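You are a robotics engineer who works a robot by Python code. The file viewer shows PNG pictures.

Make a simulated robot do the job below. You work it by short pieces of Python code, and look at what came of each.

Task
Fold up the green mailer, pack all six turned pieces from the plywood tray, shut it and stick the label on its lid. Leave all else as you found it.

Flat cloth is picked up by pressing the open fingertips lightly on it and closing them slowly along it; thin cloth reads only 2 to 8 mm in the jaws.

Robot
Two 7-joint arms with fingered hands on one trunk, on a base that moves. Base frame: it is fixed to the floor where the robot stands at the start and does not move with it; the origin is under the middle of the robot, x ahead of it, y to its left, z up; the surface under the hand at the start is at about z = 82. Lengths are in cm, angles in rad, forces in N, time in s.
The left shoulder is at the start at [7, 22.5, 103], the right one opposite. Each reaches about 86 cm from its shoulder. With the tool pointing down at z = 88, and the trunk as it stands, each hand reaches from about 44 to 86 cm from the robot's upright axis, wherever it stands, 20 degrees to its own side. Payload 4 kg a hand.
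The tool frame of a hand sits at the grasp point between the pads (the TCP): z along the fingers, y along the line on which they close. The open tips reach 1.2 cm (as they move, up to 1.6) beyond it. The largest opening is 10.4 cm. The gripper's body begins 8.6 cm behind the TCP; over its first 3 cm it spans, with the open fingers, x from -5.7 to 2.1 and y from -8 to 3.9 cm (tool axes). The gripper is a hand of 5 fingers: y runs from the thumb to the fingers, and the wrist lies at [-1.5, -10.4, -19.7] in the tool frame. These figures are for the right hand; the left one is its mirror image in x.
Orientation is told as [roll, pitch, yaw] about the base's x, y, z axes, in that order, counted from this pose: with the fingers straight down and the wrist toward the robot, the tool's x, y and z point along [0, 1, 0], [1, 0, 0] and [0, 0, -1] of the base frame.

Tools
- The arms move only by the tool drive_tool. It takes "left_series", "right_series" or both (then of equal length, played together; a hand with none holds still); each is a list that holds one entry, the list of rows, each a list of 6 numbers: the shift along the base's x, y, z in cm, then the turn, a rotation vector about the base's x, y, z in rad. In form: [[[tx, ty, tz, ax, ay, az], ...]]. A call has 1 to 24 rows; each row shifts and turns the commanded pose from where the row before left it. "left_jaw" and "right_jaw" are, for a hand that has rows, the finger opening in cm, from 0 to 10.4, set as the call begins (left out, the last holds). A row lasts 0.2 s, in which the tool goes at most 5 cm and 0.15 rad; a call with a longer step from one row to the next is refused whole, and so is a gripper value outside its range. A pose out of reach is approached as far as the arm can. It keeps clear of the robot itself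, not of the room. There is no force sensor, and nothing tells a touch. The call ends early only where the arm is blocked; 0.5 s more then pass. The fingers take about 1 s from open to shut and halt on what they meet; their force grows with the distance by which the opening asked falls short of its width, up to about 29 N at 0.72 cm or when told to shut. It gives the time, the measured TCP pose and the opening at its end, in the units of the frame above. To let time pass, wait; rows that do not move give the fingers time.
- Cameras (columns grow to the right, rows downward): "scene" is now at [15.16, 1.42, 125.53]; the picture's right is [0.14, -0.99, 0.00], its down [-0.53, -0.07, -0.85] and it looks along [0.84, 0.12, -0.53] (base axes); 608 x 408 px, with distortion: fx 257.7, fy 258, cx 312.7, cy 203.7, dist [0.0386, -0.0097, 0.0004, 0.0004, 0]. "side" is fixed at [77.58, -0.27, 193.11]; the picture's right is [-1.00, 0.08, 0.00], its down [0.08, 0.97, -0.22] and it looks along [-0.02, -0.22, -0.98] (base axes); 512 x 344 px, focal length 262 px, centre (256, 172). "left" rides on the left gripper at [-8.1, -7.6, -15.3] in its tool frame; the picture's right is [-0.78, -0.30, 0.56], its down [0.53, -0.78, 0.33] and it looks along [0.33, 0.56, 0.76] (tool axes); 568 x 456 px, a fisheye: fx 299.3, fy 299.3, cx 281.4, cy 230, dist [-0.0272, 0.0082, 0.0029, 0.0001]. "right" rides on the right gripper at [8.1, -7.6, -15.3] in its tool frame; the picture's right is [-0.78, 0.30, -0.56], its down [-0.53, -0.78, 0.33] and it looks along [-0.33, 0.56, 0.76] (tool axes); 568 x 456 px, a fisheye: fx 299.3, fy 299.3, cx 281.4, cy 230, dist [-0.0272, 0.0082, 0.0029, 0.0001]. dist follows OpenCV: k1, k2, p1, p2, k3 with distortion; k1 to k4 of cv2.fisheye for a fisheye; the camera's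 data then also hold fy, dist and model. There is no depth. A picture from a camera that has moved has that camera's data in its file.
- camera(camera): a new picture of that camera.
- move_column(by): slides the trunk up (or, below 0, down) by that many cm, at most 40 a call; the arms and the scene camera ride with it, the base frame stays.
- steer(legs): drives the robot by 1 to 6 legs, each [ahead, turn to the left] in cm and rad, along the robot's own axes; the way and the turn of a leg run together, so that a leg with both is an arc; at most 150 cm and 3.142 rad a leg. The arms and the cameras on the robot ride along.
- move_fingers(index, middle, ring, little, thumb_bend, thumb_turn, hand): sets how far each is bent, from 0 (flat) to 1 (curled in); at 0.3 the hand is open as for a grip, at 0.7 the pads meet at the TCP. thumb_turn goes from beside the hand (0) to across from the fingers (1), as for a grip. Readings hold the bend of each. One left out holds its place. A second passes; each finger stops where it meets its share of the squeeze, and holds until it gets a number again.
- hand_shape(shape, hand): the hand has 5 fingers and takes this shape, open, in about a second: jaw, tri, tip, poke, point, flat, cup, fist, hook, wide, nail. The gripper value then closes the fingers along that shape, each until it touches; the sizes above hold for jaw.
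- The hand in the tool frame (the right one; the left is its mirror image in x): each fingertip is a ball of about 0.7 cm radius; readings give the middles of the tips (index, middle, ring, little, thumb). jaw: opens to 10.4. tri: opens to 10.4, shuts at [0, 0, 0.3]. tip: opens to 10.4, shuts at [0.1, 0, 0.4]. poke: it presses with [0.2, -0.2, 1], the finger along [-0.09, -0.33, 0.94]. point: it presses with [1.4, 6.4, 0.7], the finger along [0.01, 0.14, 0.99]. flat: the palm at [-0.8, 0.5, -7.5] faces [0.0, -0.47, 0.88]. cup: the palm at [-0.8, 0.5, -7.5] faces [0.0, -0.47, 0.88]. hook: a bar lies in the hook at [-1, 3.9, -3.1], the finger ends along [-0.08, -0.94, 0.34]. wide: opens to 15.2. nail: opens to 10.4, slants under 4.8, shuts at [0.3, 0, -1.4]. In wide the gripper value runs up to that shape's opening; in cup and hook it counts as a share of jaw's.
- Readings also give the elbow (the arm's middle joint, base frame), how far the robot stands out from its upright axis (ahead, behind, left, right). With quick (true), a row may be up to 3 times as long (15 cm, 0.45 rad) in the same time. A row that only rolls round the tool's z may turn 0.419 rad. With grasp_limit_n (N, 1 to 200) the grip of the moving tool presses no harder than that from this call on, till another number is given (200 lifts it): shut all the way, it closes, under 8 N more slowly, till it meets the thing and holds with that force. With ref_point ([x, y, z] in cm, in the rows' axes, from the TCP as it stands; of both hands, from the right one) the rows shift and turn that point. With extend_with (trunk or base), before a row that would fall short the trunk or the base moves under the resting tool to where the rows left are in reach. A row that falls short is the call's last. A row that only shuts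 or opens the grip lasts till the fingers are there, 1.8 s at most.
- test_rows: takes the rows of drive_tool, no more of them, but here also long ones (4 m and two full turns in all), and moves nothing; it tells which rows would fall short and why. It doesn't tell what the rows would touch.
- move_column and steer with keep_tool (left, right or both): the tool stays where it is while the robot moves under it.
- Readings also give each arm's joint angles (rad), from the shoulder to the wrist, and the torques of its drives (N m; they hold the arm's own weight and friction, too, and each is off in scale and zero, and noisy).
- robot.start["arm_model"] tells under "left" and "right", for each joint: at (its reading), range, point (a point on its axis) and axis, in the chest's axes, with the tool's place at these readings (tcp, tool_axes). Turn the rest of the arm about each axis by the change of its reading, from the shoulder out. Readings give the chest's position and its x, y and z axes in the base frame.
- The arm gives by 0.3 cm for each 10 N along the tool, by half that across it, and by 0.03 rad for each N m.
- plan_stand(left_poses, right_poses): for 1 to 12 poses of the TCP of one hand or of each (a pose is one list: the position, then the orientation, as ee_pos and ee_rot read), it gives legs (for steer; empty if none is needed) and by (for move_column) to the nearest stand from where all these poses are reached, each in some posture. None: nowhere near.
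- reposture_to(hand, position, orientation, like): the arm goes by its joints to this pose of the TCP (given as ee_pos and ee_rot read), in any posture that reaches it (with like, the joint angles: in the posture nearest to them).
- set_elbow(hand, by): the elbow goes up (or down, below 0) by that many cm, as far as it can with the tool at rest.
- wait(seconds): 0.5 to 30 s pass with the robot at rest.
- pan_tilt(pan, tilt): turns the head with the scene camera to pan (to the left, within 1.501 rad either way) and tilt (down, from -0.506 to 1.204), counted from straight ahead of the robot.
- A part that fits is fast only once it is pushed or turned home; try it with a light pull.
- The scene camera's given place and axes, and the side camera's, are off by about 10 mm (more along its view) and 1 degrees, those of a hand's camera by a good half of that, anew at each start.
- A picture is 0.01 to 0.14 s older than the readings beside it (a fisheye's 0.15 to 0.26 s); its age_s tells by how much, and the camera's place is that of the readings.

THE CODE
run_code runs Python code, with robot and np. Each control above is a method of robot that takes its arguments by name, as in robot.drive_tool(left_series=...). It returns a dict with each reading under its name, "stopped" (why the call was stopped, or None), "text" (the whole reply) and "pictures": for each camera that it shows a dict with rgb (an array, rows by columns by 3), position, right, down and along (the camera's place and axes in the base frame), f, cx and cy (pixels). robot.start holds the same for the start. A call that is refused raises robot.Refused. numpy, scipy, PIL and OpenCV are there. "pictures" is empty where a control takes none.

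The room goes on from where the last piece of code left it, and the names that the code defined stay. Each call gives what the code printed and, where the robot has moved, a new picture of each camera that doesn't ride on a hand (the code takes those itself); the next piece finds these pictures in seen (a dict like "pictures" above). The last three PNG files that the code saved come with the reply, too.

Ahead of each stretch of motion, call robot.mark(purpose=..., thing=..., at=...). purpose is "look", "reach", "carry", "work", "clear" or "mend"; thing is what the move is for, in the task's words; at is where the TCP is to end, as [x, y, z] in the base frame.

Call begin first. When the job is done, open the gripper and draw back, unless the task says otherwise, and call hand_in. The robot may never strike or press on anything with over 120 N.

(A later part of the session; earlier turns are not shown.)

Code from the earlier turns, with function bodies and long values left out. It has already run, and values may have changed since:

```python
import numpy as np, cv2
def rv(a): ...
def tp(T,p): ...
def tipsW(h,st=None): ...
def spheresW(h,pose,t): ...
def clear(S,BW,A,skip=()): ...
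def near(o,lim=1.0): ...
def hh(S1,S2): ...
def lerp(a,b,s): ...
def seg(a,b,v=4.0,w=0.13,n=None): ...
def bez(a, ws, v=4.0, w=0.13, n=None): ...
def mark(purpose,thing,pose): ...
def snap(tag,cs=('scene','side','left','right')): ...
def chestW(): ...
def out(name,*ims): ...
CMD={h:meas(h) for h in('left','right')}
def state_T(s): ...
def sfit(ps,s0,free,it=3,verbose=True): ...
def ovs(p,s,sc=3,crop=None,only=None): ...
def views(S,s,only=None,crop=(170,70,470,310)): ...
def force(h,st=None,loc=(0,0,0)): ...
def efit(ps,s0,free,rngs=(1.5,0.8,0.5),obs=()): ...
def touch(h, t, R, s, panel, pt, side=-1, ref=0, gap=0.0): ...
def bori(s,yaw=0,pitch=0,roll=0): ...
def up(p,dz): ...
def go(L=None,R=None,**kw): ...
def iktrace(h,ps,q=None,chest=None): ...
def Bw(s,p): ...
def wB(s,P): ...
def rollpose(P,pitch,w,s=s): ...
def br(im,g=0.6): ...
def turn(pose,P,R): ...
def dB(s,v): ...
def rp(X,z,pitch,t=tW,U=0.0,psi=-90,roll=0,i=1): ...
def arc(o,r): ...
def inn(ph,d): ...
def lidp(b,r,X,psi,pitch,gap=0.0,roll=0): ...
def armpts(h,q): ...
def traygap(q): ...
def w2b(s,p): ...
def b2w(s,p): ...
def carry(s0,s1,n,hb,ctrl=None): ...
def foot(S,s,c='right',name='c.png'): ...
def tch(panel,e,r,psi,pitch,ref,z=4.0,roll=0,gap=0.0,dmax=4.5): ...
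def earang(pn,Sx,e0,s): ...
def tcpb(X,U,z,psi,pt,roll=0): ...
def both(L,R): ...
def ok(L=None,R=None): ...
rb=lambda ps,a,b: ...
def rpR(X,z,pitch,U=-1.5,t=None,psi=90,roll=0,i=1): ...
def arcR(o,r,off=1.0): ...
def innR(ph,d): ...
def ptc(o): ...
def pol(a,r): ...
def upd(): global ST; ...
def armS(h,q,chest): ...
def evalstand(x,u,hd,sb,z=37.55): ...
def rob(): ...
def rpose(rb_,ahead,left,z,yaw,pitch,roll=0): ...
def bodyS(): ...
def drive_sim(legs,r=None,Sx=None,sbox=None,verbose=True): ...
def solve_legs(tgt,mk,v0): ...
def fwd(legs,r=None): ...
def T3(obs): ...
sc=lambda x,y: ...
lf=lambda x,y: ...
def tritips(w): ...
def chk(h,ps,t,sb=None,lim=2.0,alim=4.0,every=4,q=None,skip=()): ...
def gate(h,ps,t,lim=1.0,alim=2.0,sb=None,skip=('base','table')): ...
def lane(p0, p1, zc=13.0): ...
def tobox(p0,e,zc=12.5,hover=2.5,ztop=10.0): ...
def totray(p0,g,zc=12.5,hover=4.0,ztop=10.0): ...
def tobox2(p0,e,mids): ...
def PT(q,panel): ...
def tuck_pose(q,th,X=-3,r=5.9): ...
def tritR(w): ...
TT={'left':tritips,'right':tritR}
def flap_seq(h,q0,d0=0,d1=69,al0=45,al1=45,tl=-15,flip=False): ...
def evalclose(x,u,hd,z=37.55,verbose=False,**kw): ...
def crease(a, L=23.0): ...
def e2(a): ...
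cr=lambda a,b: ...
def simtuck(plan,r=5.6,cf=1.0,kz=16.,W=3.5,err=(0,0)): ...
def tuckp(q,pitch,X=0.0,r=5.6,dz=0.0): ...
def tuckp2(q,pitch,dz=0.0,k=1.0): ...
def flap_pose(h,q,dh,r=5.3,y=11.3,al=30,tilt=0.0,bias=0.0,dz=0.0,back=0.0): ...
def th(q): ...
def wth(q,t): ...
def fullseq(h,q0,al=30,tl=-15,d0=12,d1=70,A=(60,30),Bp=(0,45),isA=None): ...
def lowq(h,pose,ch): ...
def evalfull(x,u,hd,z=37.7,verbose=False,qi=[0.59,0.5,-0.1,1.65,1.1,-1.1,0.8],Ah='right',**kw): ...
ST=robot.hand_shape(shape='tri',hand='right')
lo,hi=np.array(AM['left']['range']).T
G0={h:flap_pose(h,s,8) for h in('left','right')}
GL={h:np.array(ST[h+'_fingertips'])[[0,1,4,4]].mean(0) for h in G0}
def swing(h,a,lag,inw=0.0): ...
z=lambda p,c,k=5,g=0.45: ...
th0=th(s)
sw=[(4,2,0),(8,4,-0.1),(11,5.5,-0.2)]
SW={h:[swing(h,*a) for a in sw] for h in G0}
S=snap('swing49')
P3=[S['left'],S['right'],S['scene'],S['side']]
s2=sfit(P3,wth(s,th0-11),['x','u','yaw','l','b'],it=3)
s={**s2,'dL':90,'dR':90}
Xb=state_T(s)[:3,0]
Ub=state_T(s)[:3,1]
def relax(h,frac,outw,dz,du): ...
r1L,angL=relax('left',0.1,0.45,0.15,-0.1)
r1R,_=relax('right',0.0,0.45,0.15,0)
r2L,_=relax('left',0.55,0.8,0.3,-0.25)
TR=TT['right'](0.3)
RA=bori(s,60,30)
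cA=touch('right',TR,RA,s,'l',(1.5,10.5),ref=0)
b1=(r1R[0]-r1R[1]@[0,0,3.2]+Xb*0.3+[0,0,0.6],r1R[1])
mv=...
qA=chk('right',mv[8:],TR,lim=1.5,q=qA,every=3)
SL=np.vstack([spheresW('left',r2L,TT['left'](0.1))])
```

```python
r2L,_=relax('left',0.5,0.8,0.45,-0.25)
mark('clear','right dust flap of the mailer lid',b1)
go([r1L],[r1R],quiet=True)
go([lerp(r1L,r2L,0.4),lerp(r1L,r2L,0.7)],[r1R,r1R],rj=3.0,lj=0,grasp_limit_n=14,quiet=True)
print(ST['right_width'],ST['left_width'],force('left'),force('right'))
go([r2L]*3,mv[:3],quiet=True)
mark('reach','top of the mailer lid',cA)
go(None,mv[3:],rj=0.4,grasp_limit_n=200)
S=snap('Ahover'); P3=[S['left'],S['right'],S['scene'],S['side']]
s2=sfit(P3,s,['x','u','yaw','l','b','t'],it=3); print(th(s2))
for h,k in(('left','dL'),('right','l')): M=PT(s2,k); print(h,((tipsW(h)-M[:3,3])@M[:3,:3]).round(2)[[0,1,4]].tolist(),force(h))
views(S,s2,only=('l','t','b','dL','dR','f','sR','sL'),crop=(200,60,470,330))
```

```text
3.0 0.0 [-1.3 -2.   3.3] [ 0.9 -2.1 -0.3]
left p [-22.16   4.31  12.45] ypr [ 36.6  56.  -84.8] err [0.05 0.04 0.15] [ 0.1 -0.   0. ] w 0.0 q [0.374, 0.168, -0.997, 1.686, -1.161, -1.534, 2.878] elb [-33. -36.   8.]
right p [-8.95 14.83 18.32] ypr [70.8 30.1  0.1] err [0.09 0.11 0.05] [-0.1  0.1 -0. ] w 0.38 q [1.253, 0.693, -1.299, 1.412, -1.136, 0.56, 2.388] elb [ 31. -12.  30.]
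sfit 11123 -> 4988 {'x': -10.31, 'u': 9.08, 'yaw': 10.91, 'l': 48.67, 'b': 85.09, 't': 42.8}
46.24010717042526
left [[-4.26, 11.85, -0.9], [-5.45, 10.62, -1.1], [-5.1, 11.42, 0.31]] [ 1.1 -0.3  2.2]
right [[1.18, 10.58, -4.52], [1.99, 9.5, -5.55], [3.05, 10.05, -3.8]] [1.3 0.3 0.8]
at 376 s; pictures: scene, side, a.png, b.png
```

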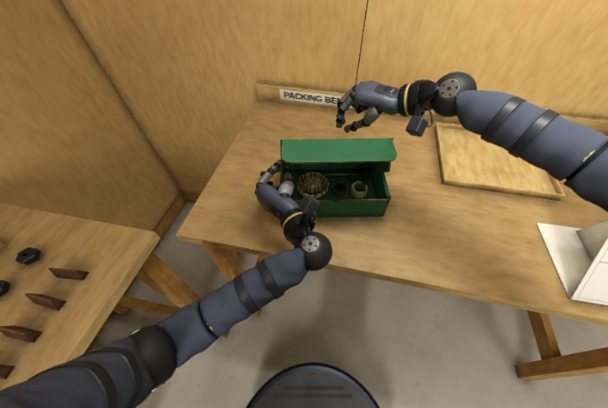

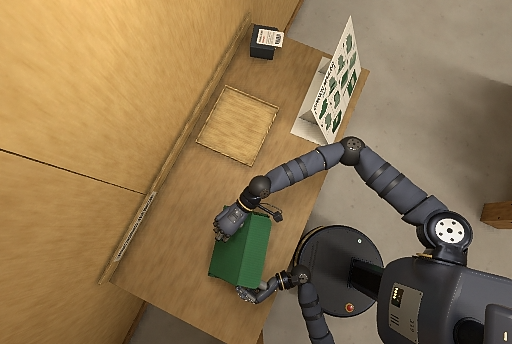

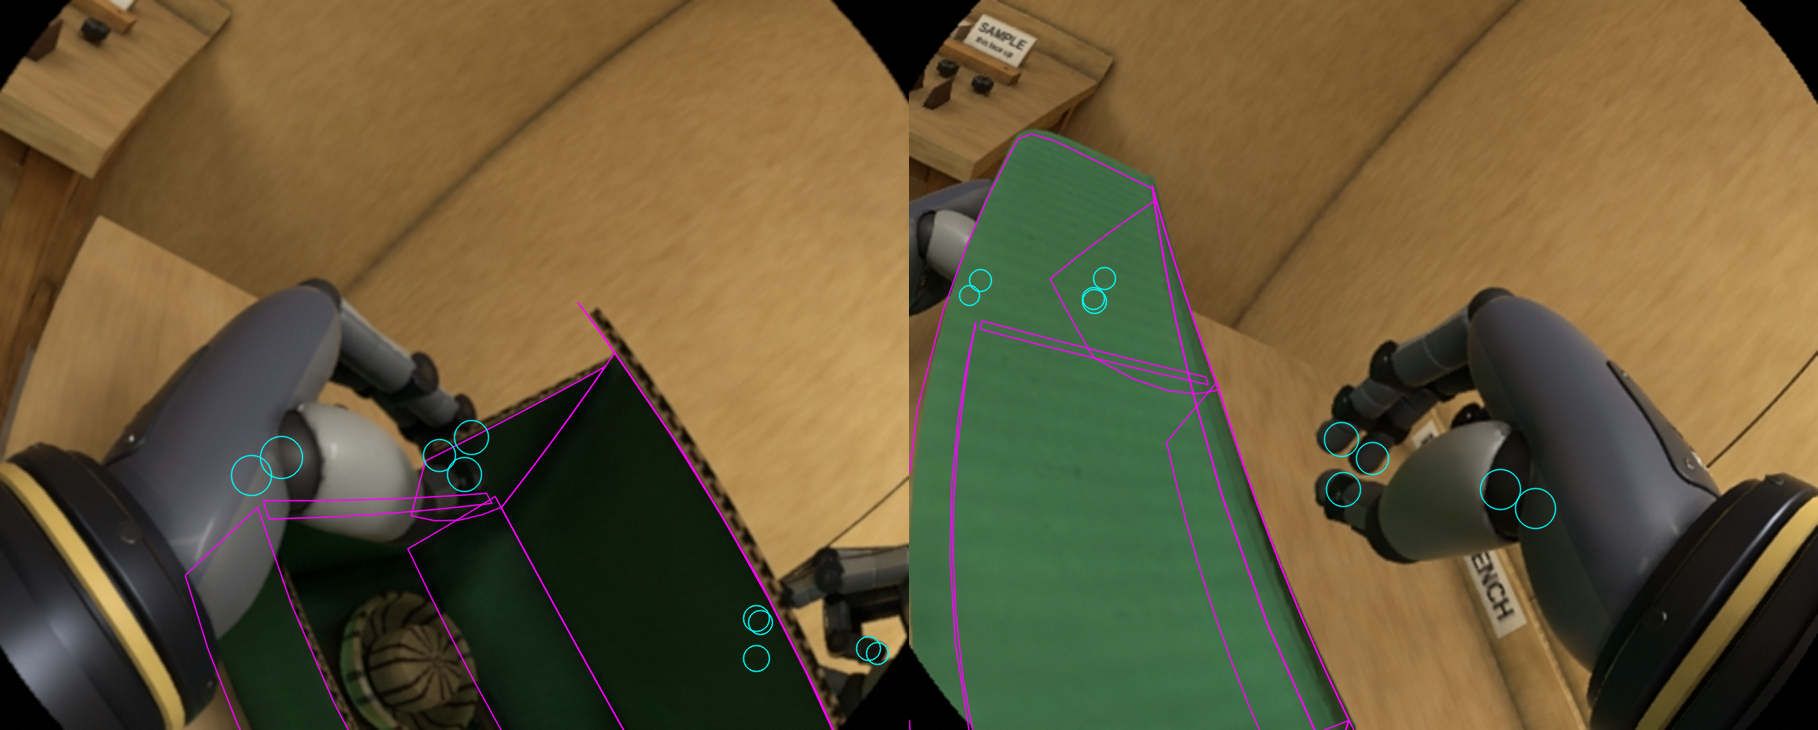

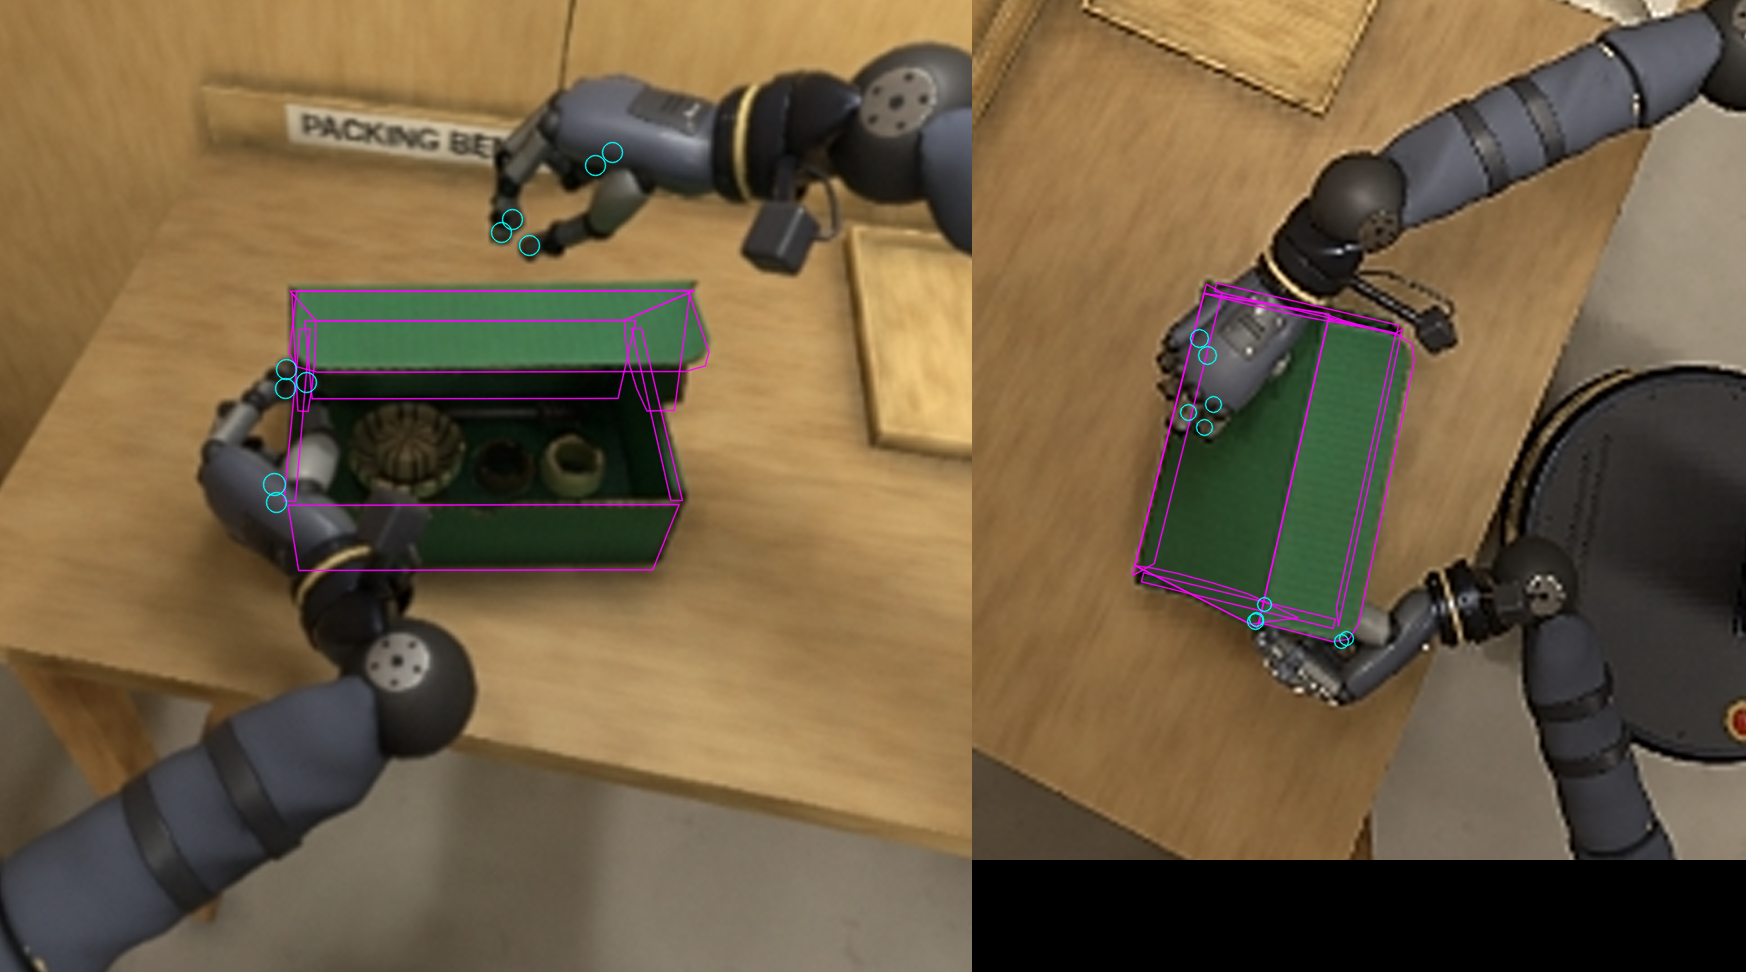

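```python
s3=efit(P3,{**s2,'t':45,'l':s2['l']-1},['x','u','yaw','l','t','b','dR'],rngs=(1.2,0.8,0.5)); print(th(s3))
out('a.png',z(S['scene'],(340,130,410,225),9),ovs(dict(S['scene'],rgb=br(S['scene']['rgb'],0.5)),s3,9,(265,130,410,225),('l','t','b','dR','f','sR','sL','oR')))
out('b.png',ovs(dict(S['side'],rgb=br(S['side']['rgb'],0.5)),s3,8,(195,195,285,305),('l','t','b','f')),ovs(S['right'],s3,1.9,only=('l','t','b')))
```

```text
efit n [3, 79, 116, 98] rms 1.58 {'x': (-10.43, 0.0), 'u': (9.21, 0.0), 'yaw': (12.35, 0.1), 'l': (46.22, 0.4), 't': (43.03, 1.4), 'b': (86.39, 0.4), 'dR': (80.6, 1.0)}
47.39213323615703
at 376 s; pictures: a.png, b.png
```

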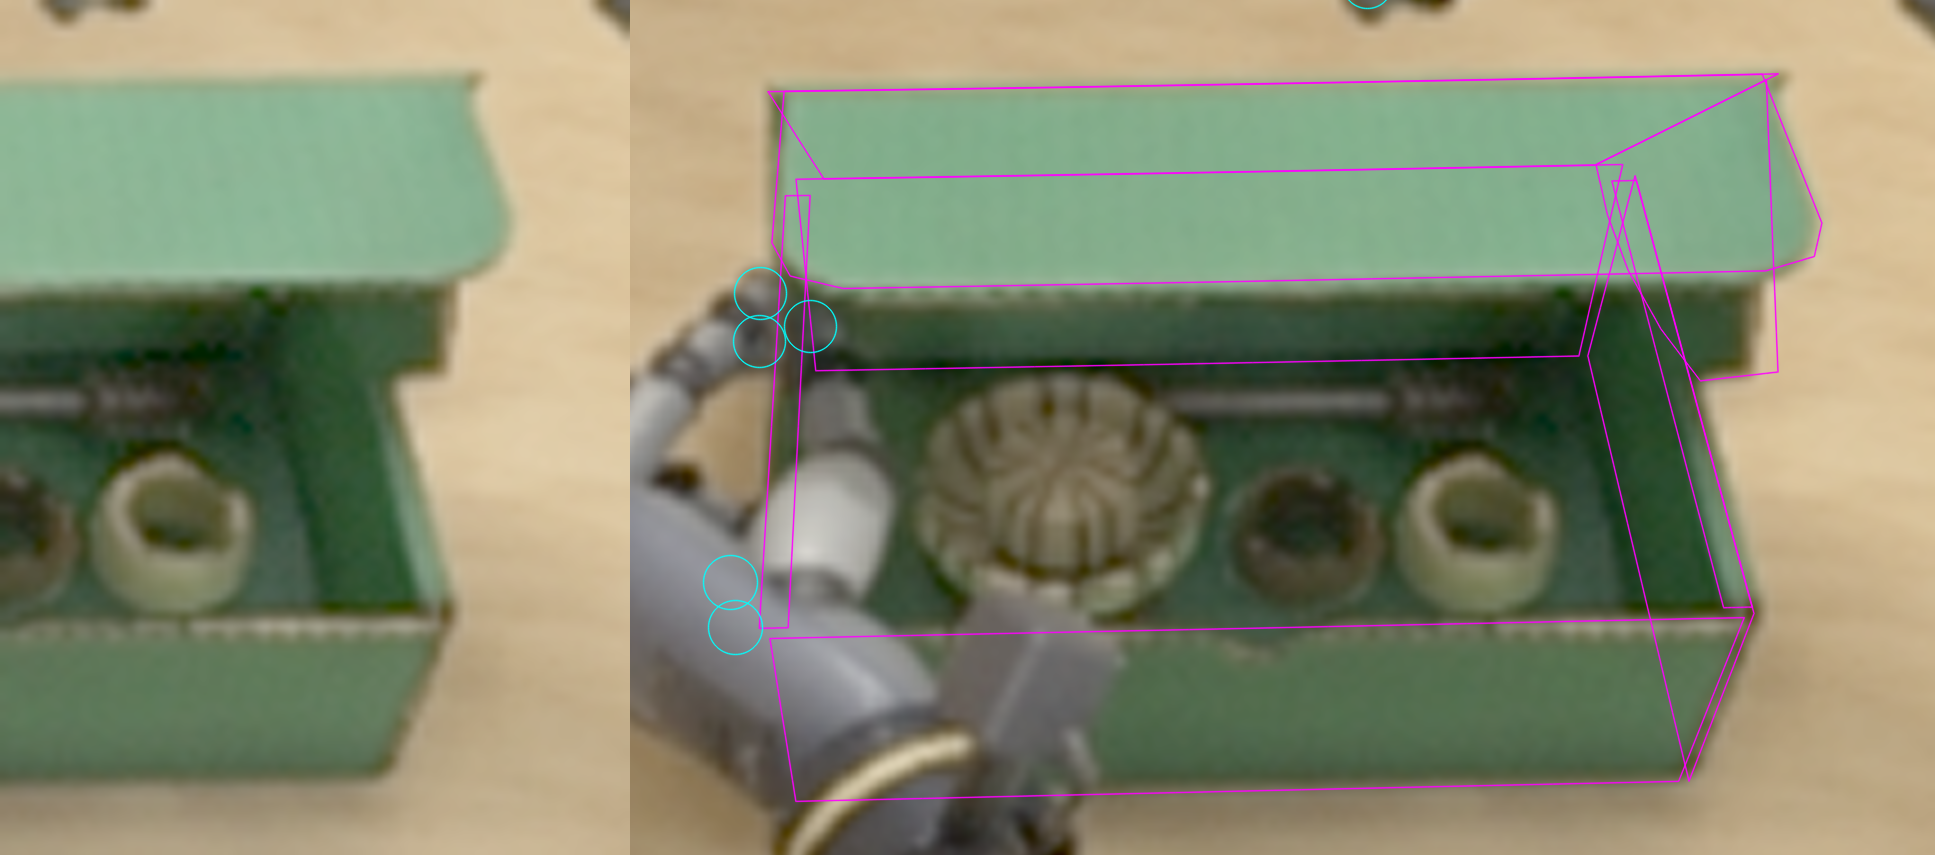

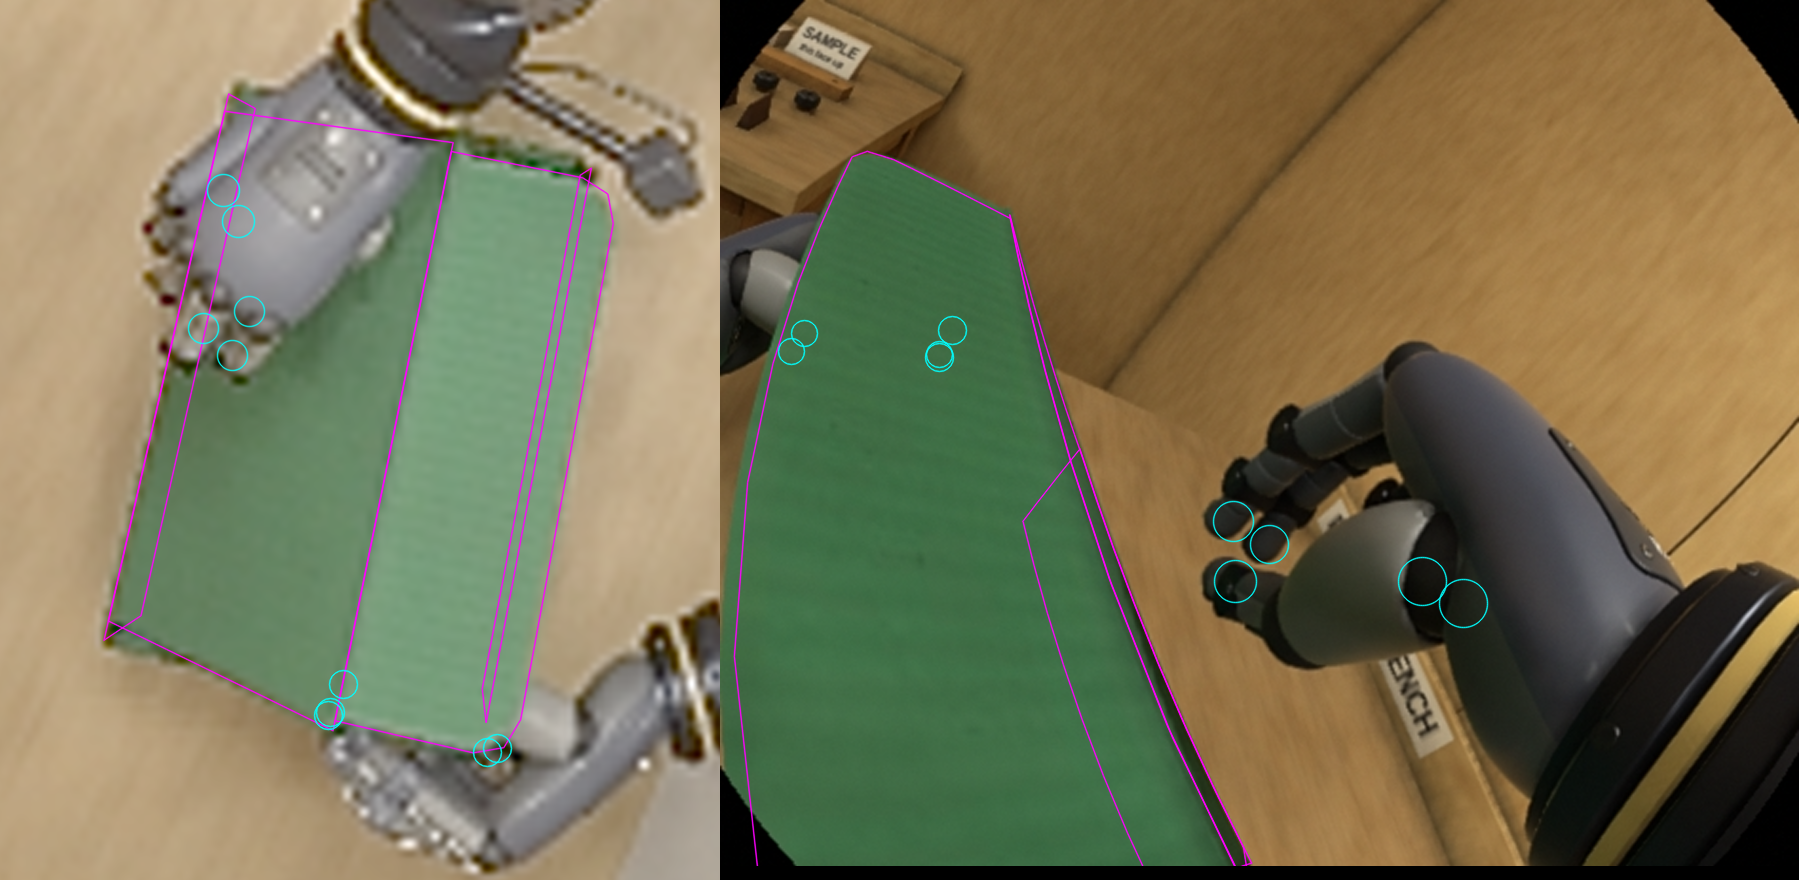

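```python
s={**s3,'t':45,'dR':88,'dL':90}; Xb=state_T(s)[:3,0]; Ub=state_T(s)[:3,1]
TRm=np.array(ST['right_fingertips']); RA=CMD['right'][1]
def Apose(q,press=0.3,pt=(1.8,10.0),R=None):
    p=touch('right',TRm,RA if R is None else R,q,'l',pt,ref=4); n=-PT(q,'l')[:3,2]; return (p[0]-n*press,p[1])
a0=Apose(s,0.25); print(wB(s,CMD['right'][0]).round(2),wB(s,a0[0]).round(2))
chk('right',seg(CMD['right'],a0,v=1.5),TRm,lim=2.5,every=1,skip=('l',))
TB=TT['left'](0.4); RB=bori(s,-5,46)
def Bpose(q,press=0.0,r=4.2,R=None):
    p=touch('left',TB,RB if R is None else R,q,'t',(-0.8*-1,r),ref=0); n=-PT(q,'t')[:3,2]; return (p[0]-n*press,p[1])
q34=wth(s,35); bh=up(Bpose(q34),1.3); print(wB(s,bh[0]).round(2))
pl=CMD['left']; b1=(pl[0]-pl[1]@[0,0,3.2]-Xb*0.2+[0,0,0.6],pl[1])
o1=seg(pl,b1,v=1.7); o2=bez(b1,[(Bw(s,(-14,-16,13)),b1[1]),(Bw(s,(-6,-20,20)),lerp(b1,bh,0.7)[1]),(Bw(s,(0,-13,22)),RB),bh],v=4.2,w=0.14); print(len(o2))
n1=6; ths=[th(s)]*n1+list(np.linspace(th(s),35,len(o2)-n1-1)[1:])+[35,35]
Q,E,El=iktrace('left',o1+o2)
for i,(p,t_) in enumerate(zip(o1+o2,[th(s)]*2+ths)):
    q=wth(s,t_); Sx=np.vstack([spheresW('left',p,TT['left'](3.0) if i<6 else TB),armS('left',Q[i],chestW())])
    print(i,round(t_),wB(s,p[0]).round(1),Q[i].round(2),np.minimum(Q[i]-lo,hi-Q[i]).min().round(2),near(clear(Sx,state_T(q),q),2.0),hh(Sx,spheresW('right',Apose(q),TRm)))
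```

```text
[ 2.53  5.09 18.27] [ 1.18  3.47 16.55]
  0 [-9.5 13.8 17.4] [ 1.24  0.7  -1.32  1.45 -1.17  0.52  2.42] e 0.0 elb [ 32. -12.  30.] mg 0.59 {'t': (2.0, 14)} 
  1 [-10.   12.9  16.5] [ 1.23  0.71 -1.35  1.49 -1.19  0.48  2.45] e 0.0 elb [ 32. -12.  30.] mg 0.56 {'t': (1.0, 14)} 
[ -0.09 -10.15  19.58]
13
0 47 [-12.9  -3.9  12.7] [ 0.34  0.19 -1.01  1.74 -1.17 -1.56  2.86] 0.14 {'dL': (0.5, 4), 'sL': (1.1, 13), 'oL': (1.1, 13), 'f': (1.2, 13), 'efL': (1.3, 13), 'iL': (1.8, 13)} (12.1, 4, 0)
1 47 [-13.3  -5.5  13.1] [ 0.32  0.21 -1.02  1.8  -1.19 -1.58  2.84] 0.16 {'dL': (0.2, 4), 'oL': (2.0, 13)} (13.2, 4, 0)
2 47 [-13.1  -9.3  13.4] [ 0.26  0.25 -1.08  1.91 -1.25 -1.63  2.76] 0.25 {} (15.7, 4, 0)
3 47 [-12.3 -11.9  14.2] [ 0.24  0.28 -1.13  2.   -1.28 -1.65  2.61] 0.36 {} (17.2, 4, 0)
4 47 [-11.3 -13.4  15. ] [ 0.24  0.3  -1.18  2.06 -1.3  -1.65  2.46] 0.36 {} (18.1, 4, 0)
5 47 [-10.4 -14.4  15.7] [ 0.25  0.31 -1.21  2.11 -1.29 -1.64  2.31] 0.36 {} (18.5, 14, 22)
6 47 [ -9.4 -15.1  16.5] [ 0.27  0.31 -1.24  2.15 -1.28 -1.63  2.15] 0.36 {} (18.1, 14, 22)
7 47 [ -8.3 -15.5  17.2] [ 0.3   0.3  -1.26  2.18 -1.25 -1.62  2.  ] 0.33 {} (17.0, 0, 22)
8 45 [ -7.2 -15.7  17.9] [ 0.33  0.29 -1.28  2.21 -1.2  -1.62  1.84] 0.3 {} (15.4, 0, 22)
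9 42 [ -6.1 -15.7  18.6] [ 0.36  0.28 -1.28  2.24 -1.14 -1.61  1.68] 0.28 {} (13.8, 0, 22)
10 40 [ -5.  -15.5  19.2] [ 0.41  0.25 -1.28  2.25 -1.07 -1.61  1.52] 0.26 {} (12.2, 0, 22)
11 37 [ -3.8 -15.   19.7] [ 0.46  0.22 -1.27  2.25 -0.98 -1.62  1.37] 0.26 {} (10.6, 10, 22)
12 35 [ -2.5 -14.2  20.2] [ 0.51  0.19 -1.26  2.24 -0.89 -1.62  1.23] 0.28 {} (8.9, 10, 22)
13 35 [ -1.2 -12.8  20.5] [ 0.57  0.16 -1.23  2.2  -0.78 -1.62  1.11] 0.31 {} (7.2, 10, 22)
14 35 [ -0.1 -10.2  19.6] [ 0.63  0.15 -1.21  2.11 -0.68 -1.57  1.05] 0.4 {'t': (1.3, 4)} (5.8, 10, 22)
at 376 s; pictures: none, as the robot has not moved
```

```python
mark('reach','top of the mailer lid',a0)
go(None,seg(CMD['right'],a0,v=1.3),quiet=True); print(force('right'),force('left'))
b1=(pl[0]-Ub*3.3+Xb*0.1+[0,0,0.7],pl[1])
o1=seg(pl,b1,v=1.7); o2=bez(b1,[(Bw(s,(-13,-16,13)),b1[1]),(Bw(s,(-6,-20,20)),lerp(b1,bh,0.7)[1]),(Bw(s,(0,-13,22)),RB),bh],v=4.2,w=0.14)
gate('left',o1+o2[:5],TT['left'](3.2),lim=0.3)
mark('clear','left dust flap of the mailer lid',b1)
go([pl],None,lj=3.2,quiet=True); print(force('right'))
go(o1+o2[:2],None,quiet=True)
mark('reach','tuck flap of the mailer lid',bh)
rest=o2[2:]; n=len(rest); tA=[th(s)]*3+list(np.linspace(th(s),35,n-3)[1:])+[35]
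go(rest,[Apose(wth(s,t_),0.3) for t_ in tA],lj=0.4,grasp_limit_n=200); print(force('right'),force('left'))
S=snap('Bhover'); P3=[S['left'],S['right'],S['scene'],S['side']]
s2=sfit(P3,wth(s,35),['x','u','yaw','l','b','t'],it=3); s3=efit(P3,s2,['x','u','yaw','l','t','b'],rngs=(1.0,0.7,0.5)); print(th(s2),th(s3))
for h,k in(('left','t'),('right','l')): M=PT(s3,k); print(h,((tipsW(h)-M[:3,3])@M[:3,:3]).round(2)[[0,1,4]].tolist())
views(S,s3,only=('l','t','b','dL','dR','f','sR','sL'),crop=(200,60,470,330))
```

```text
[0.4 0.5 0.4] [ 1.5 -0.8  2.3]
7 {('hand', 'f'): (1.0, 13, 0), ('hand', 'efL'): (1.1, 13, 0), ('hand', 'oL'): (0.9, 13, 0), ('hand', 'sL'): (0.8, 13, 0), ('hand', 'iL'): (1.5, 13, 0), ('hand', 'dL'): (1.0, 4, 0)}
[-0.6  1.7  0.7]
left p [-8.34 -0.56 19.5 ] ypr [ 7.5 46.1  0.1] err [ 0.01  0.17 -0.08] [0.1 0.1 0.1] w 0.44 q [0.654, 0.155, -1.222, 2.107, -0.663, -1.581, 1.065] elb [-34. -29.  12.]
right p [-9.59 11.14 14.82] ypr [70.9 30.1  0.1] err [0.03 0.1  0.11] [-0.1  0.1  0.1] w 0.51 q [1.206, 0.742, -1.374, 1.553, -1.22, 0.428, 2.466] elb [ 33. -13.  29.]
[0.2 2.2 3.7] [ 0.1 -2.8  0.4]
sfit 9852 -> 6180 {'x': -10.26, 'u': 8.73, 'yaw': 11.17, 'l': 56.4, 'b': 88.06, 't': 43.65}
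efit n [77, 58, 163, 129] rms 1.69 {'x': (-10.45, 0.0), 'u': (8.93, 0.0), 'yaw': (11.77, 0.1), 'l': (55.14, 0.3), 't': (45.83, 0.7), 'b': (89.19, 0.3)}
35.53100066189662 35.67021982140117
left [[1.12, 3.36, -2.97], [-0.7, 3.27, -2.95], [0.13, 4.96, -1.83]]
right [[0.05, 9.81, -1.87], [0.87, 8.57, -2.68], [1.91, 9.47, -0.95]]
at 383 s; pictures: scene, side, a.png, b.png
```

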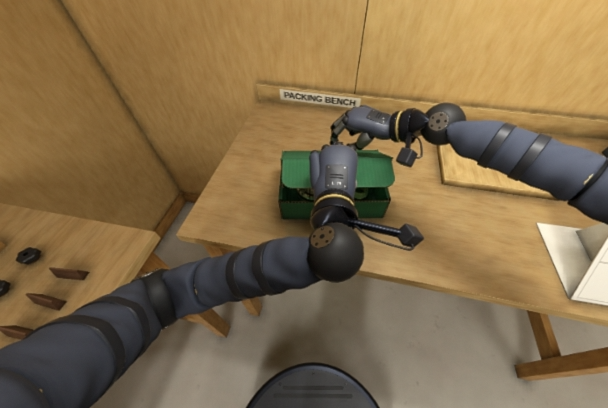

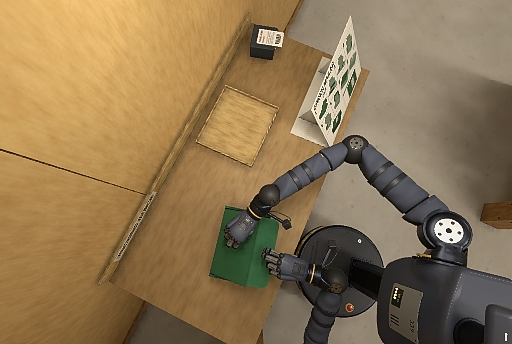

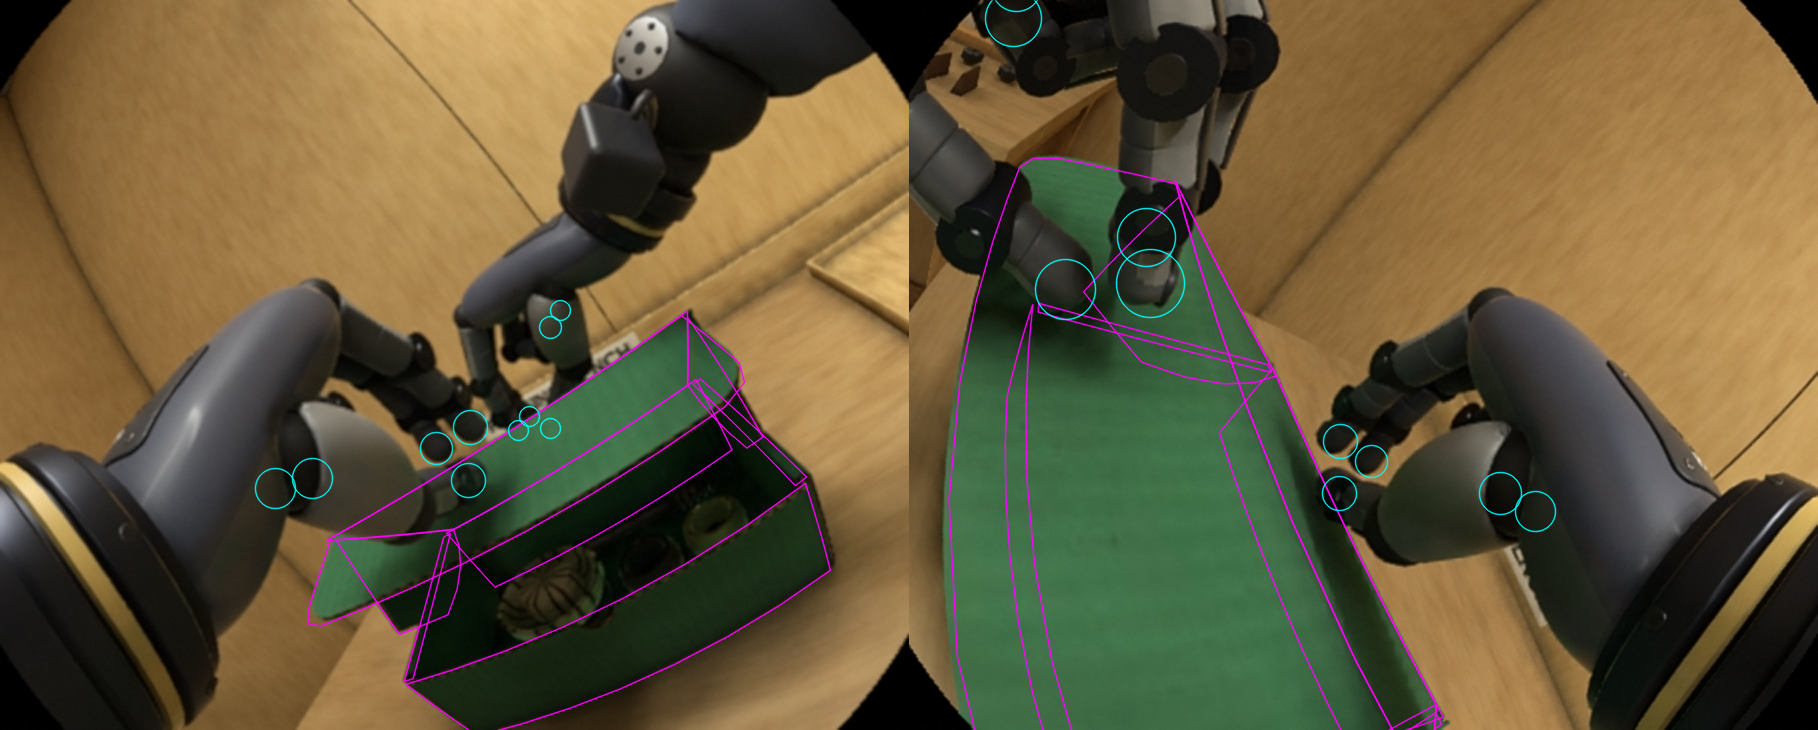

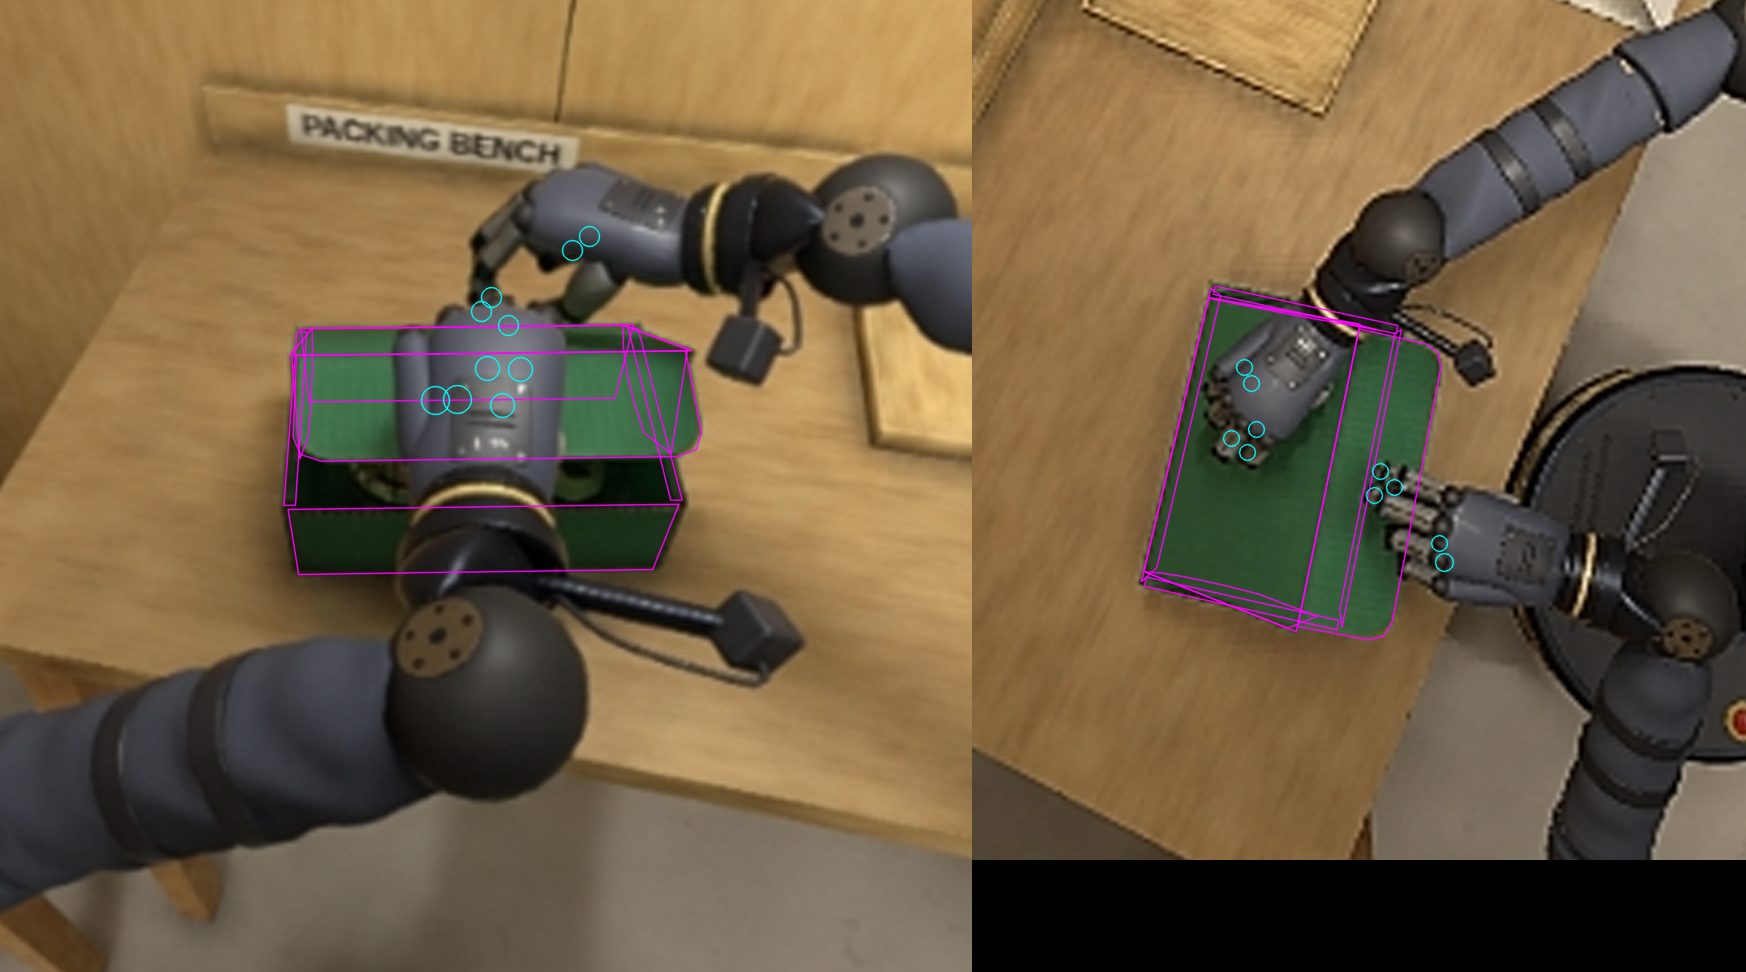

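```python
s={**s3,'dL':88,'dR':88}; TB=np.array(ST['left_fingertips']); TRm=np.array(ST['right_fingertips']); RB=CMD['left'][1]
M=PT(s,'l'); ptA=((tipsW('right')[4]-M[:3,3])@M[:3,:3])[:2]; print(ptA, wB(s,CMD['right'][0]).round(2), wB(s,Apose(s,0.25,ptA)[0]).round(2))
st_=[(35.6,46,0.0),(35,58,0.1),(34,70,0.2),(33,82,0.3),(32,93,0.35),(30.8,102,0.4),(30,107,0.45)]
qs=[wth({**s,'t':t},a) for a,t,_ in st_]
LB=[Bpose(q,p[2],r=4.5) for q,p in zip(qs,st_)]; RA_=[Apose(q,0.3,ptA) for q in qs]
for q,l_,r_ in zip(qs,LB,RA_):
    Sx=spheresW('left',l_,TB); print(wB(s,l_[0]).round(1),wB(s,tp(PT(q,'t'),[0,7.25,-0.3])).round(1),near(clear(Sx,state_T(q),q,('t',)),1.5),hh(Sx,spheresW('right',r_,TRm)))
mark('work','tuck flap of the mailer lid',LB[-1])
go(LB,RA_); print(force('right'),force('left'))
S=snap('tuckin'); P3=[S['left'],S['right'],S['scene'],S['side']]
s2=sfit(P3,{**qs[-1],'t':100},['x','u','yaw','l','b','t'],it=3); s3=efit(P3,s2,['x','u','yaw','l','t','b'],rngs=(1.0,0.7,0.5)); print(th(s2),th(s3))
for h,k in(('left','t'),('right','l')): M=PT(s3,k); print(h,((tipsW(h)-M[:3,3])@M[:3,:3]).round(2)[[0,1,4]].tolist())
views({k:dict(v,rgb=br(v['rgb'],0.6)) for k,v in S.items()},s3,only=('l','t','b','f'),crop=(200,60,470,330))
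```

```text
[1.906 9.469] [ 1.24  1.9  14.71] [ 1.29  1.84 14.61]
[ -0.2 -10.7  18.4] [ -0.  -12.2  16.5] {} (6.0, 20, 22)
[ -0.2 -10.8  16.8] [ -0.  -11.9  14.9] {} (5.9, 20, 22)
[ -0.2 -10.4  15. ] [ -0.  -11.3  13.2] {} (6.0, 20, 22)
[-0.2 -9.8 13.6] [ -0.  -10.4  11.7] {} (6.2, 20, 22)
[-0.2 -9.3 12.7] [ 0.  -9.4 10.5] {} (6.5, 20, 22)
[-0.2 -8.8 11.9] [ 0.  -8.4  9.6] {'l': (1.5, 11)} (6.7, 0, 14)
[-0.2 -8.4 11.5] [-0.  -7.8  9.2] {'l': (1.0, 11)} (6.5, 0, 14)
left p [-9.01  0.57 11.68] ypr [ 7.5 46.   0. ] err [-0.09 -0.07  0.15] [-0.1  0.   0.1] w 0.3 q [0.569, 0.225, -1.285, 1.953, -0.764, -1.426, 1.262] elb [-36. -31.  10.]
right p [-9.34 10.51 13.95] ypr [70.8 30.   0.1] err [0.1  0.1  0.13] [-0.1  0.  -0. ] w 0.43 q [1.189, 0.754, -1.381, 1.573, -1.229, 0.407, 2.464] elb [ 33. -13.  29.]
[-0.3  0.8 -0. ] [ 0.6 -2.8  2.1]
sfit 11621 -> 5406 {'x': -10.7, 'u': 10.4, 'yaw': 11.84, 'l': 75.85, 'b': 82.62, 't': 92.7}
efit n [73, 52, 175, 146] rms 1.69 {'x': (-10.84, 0.0), 'u': (11.19, 0.0), 'yaw': (11.33, 0.1), 'l': (70.24, 0.3), 't': (68.04, 0.6), 'b': (88.52, 0.3)}
21.539093853240416 21.23292618766513
left [[0.69, 3.31, -0.95], [-1.12, 3.26, -0.88], [-0.28, 5.28, -1.0]]
right [[0.1, 11.56, -2.34], [0.92, 10.15, -2.82], [1.98, 11.44, -1.46]]
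at 385 s; pictures: scene, side, a.png, b.png
```

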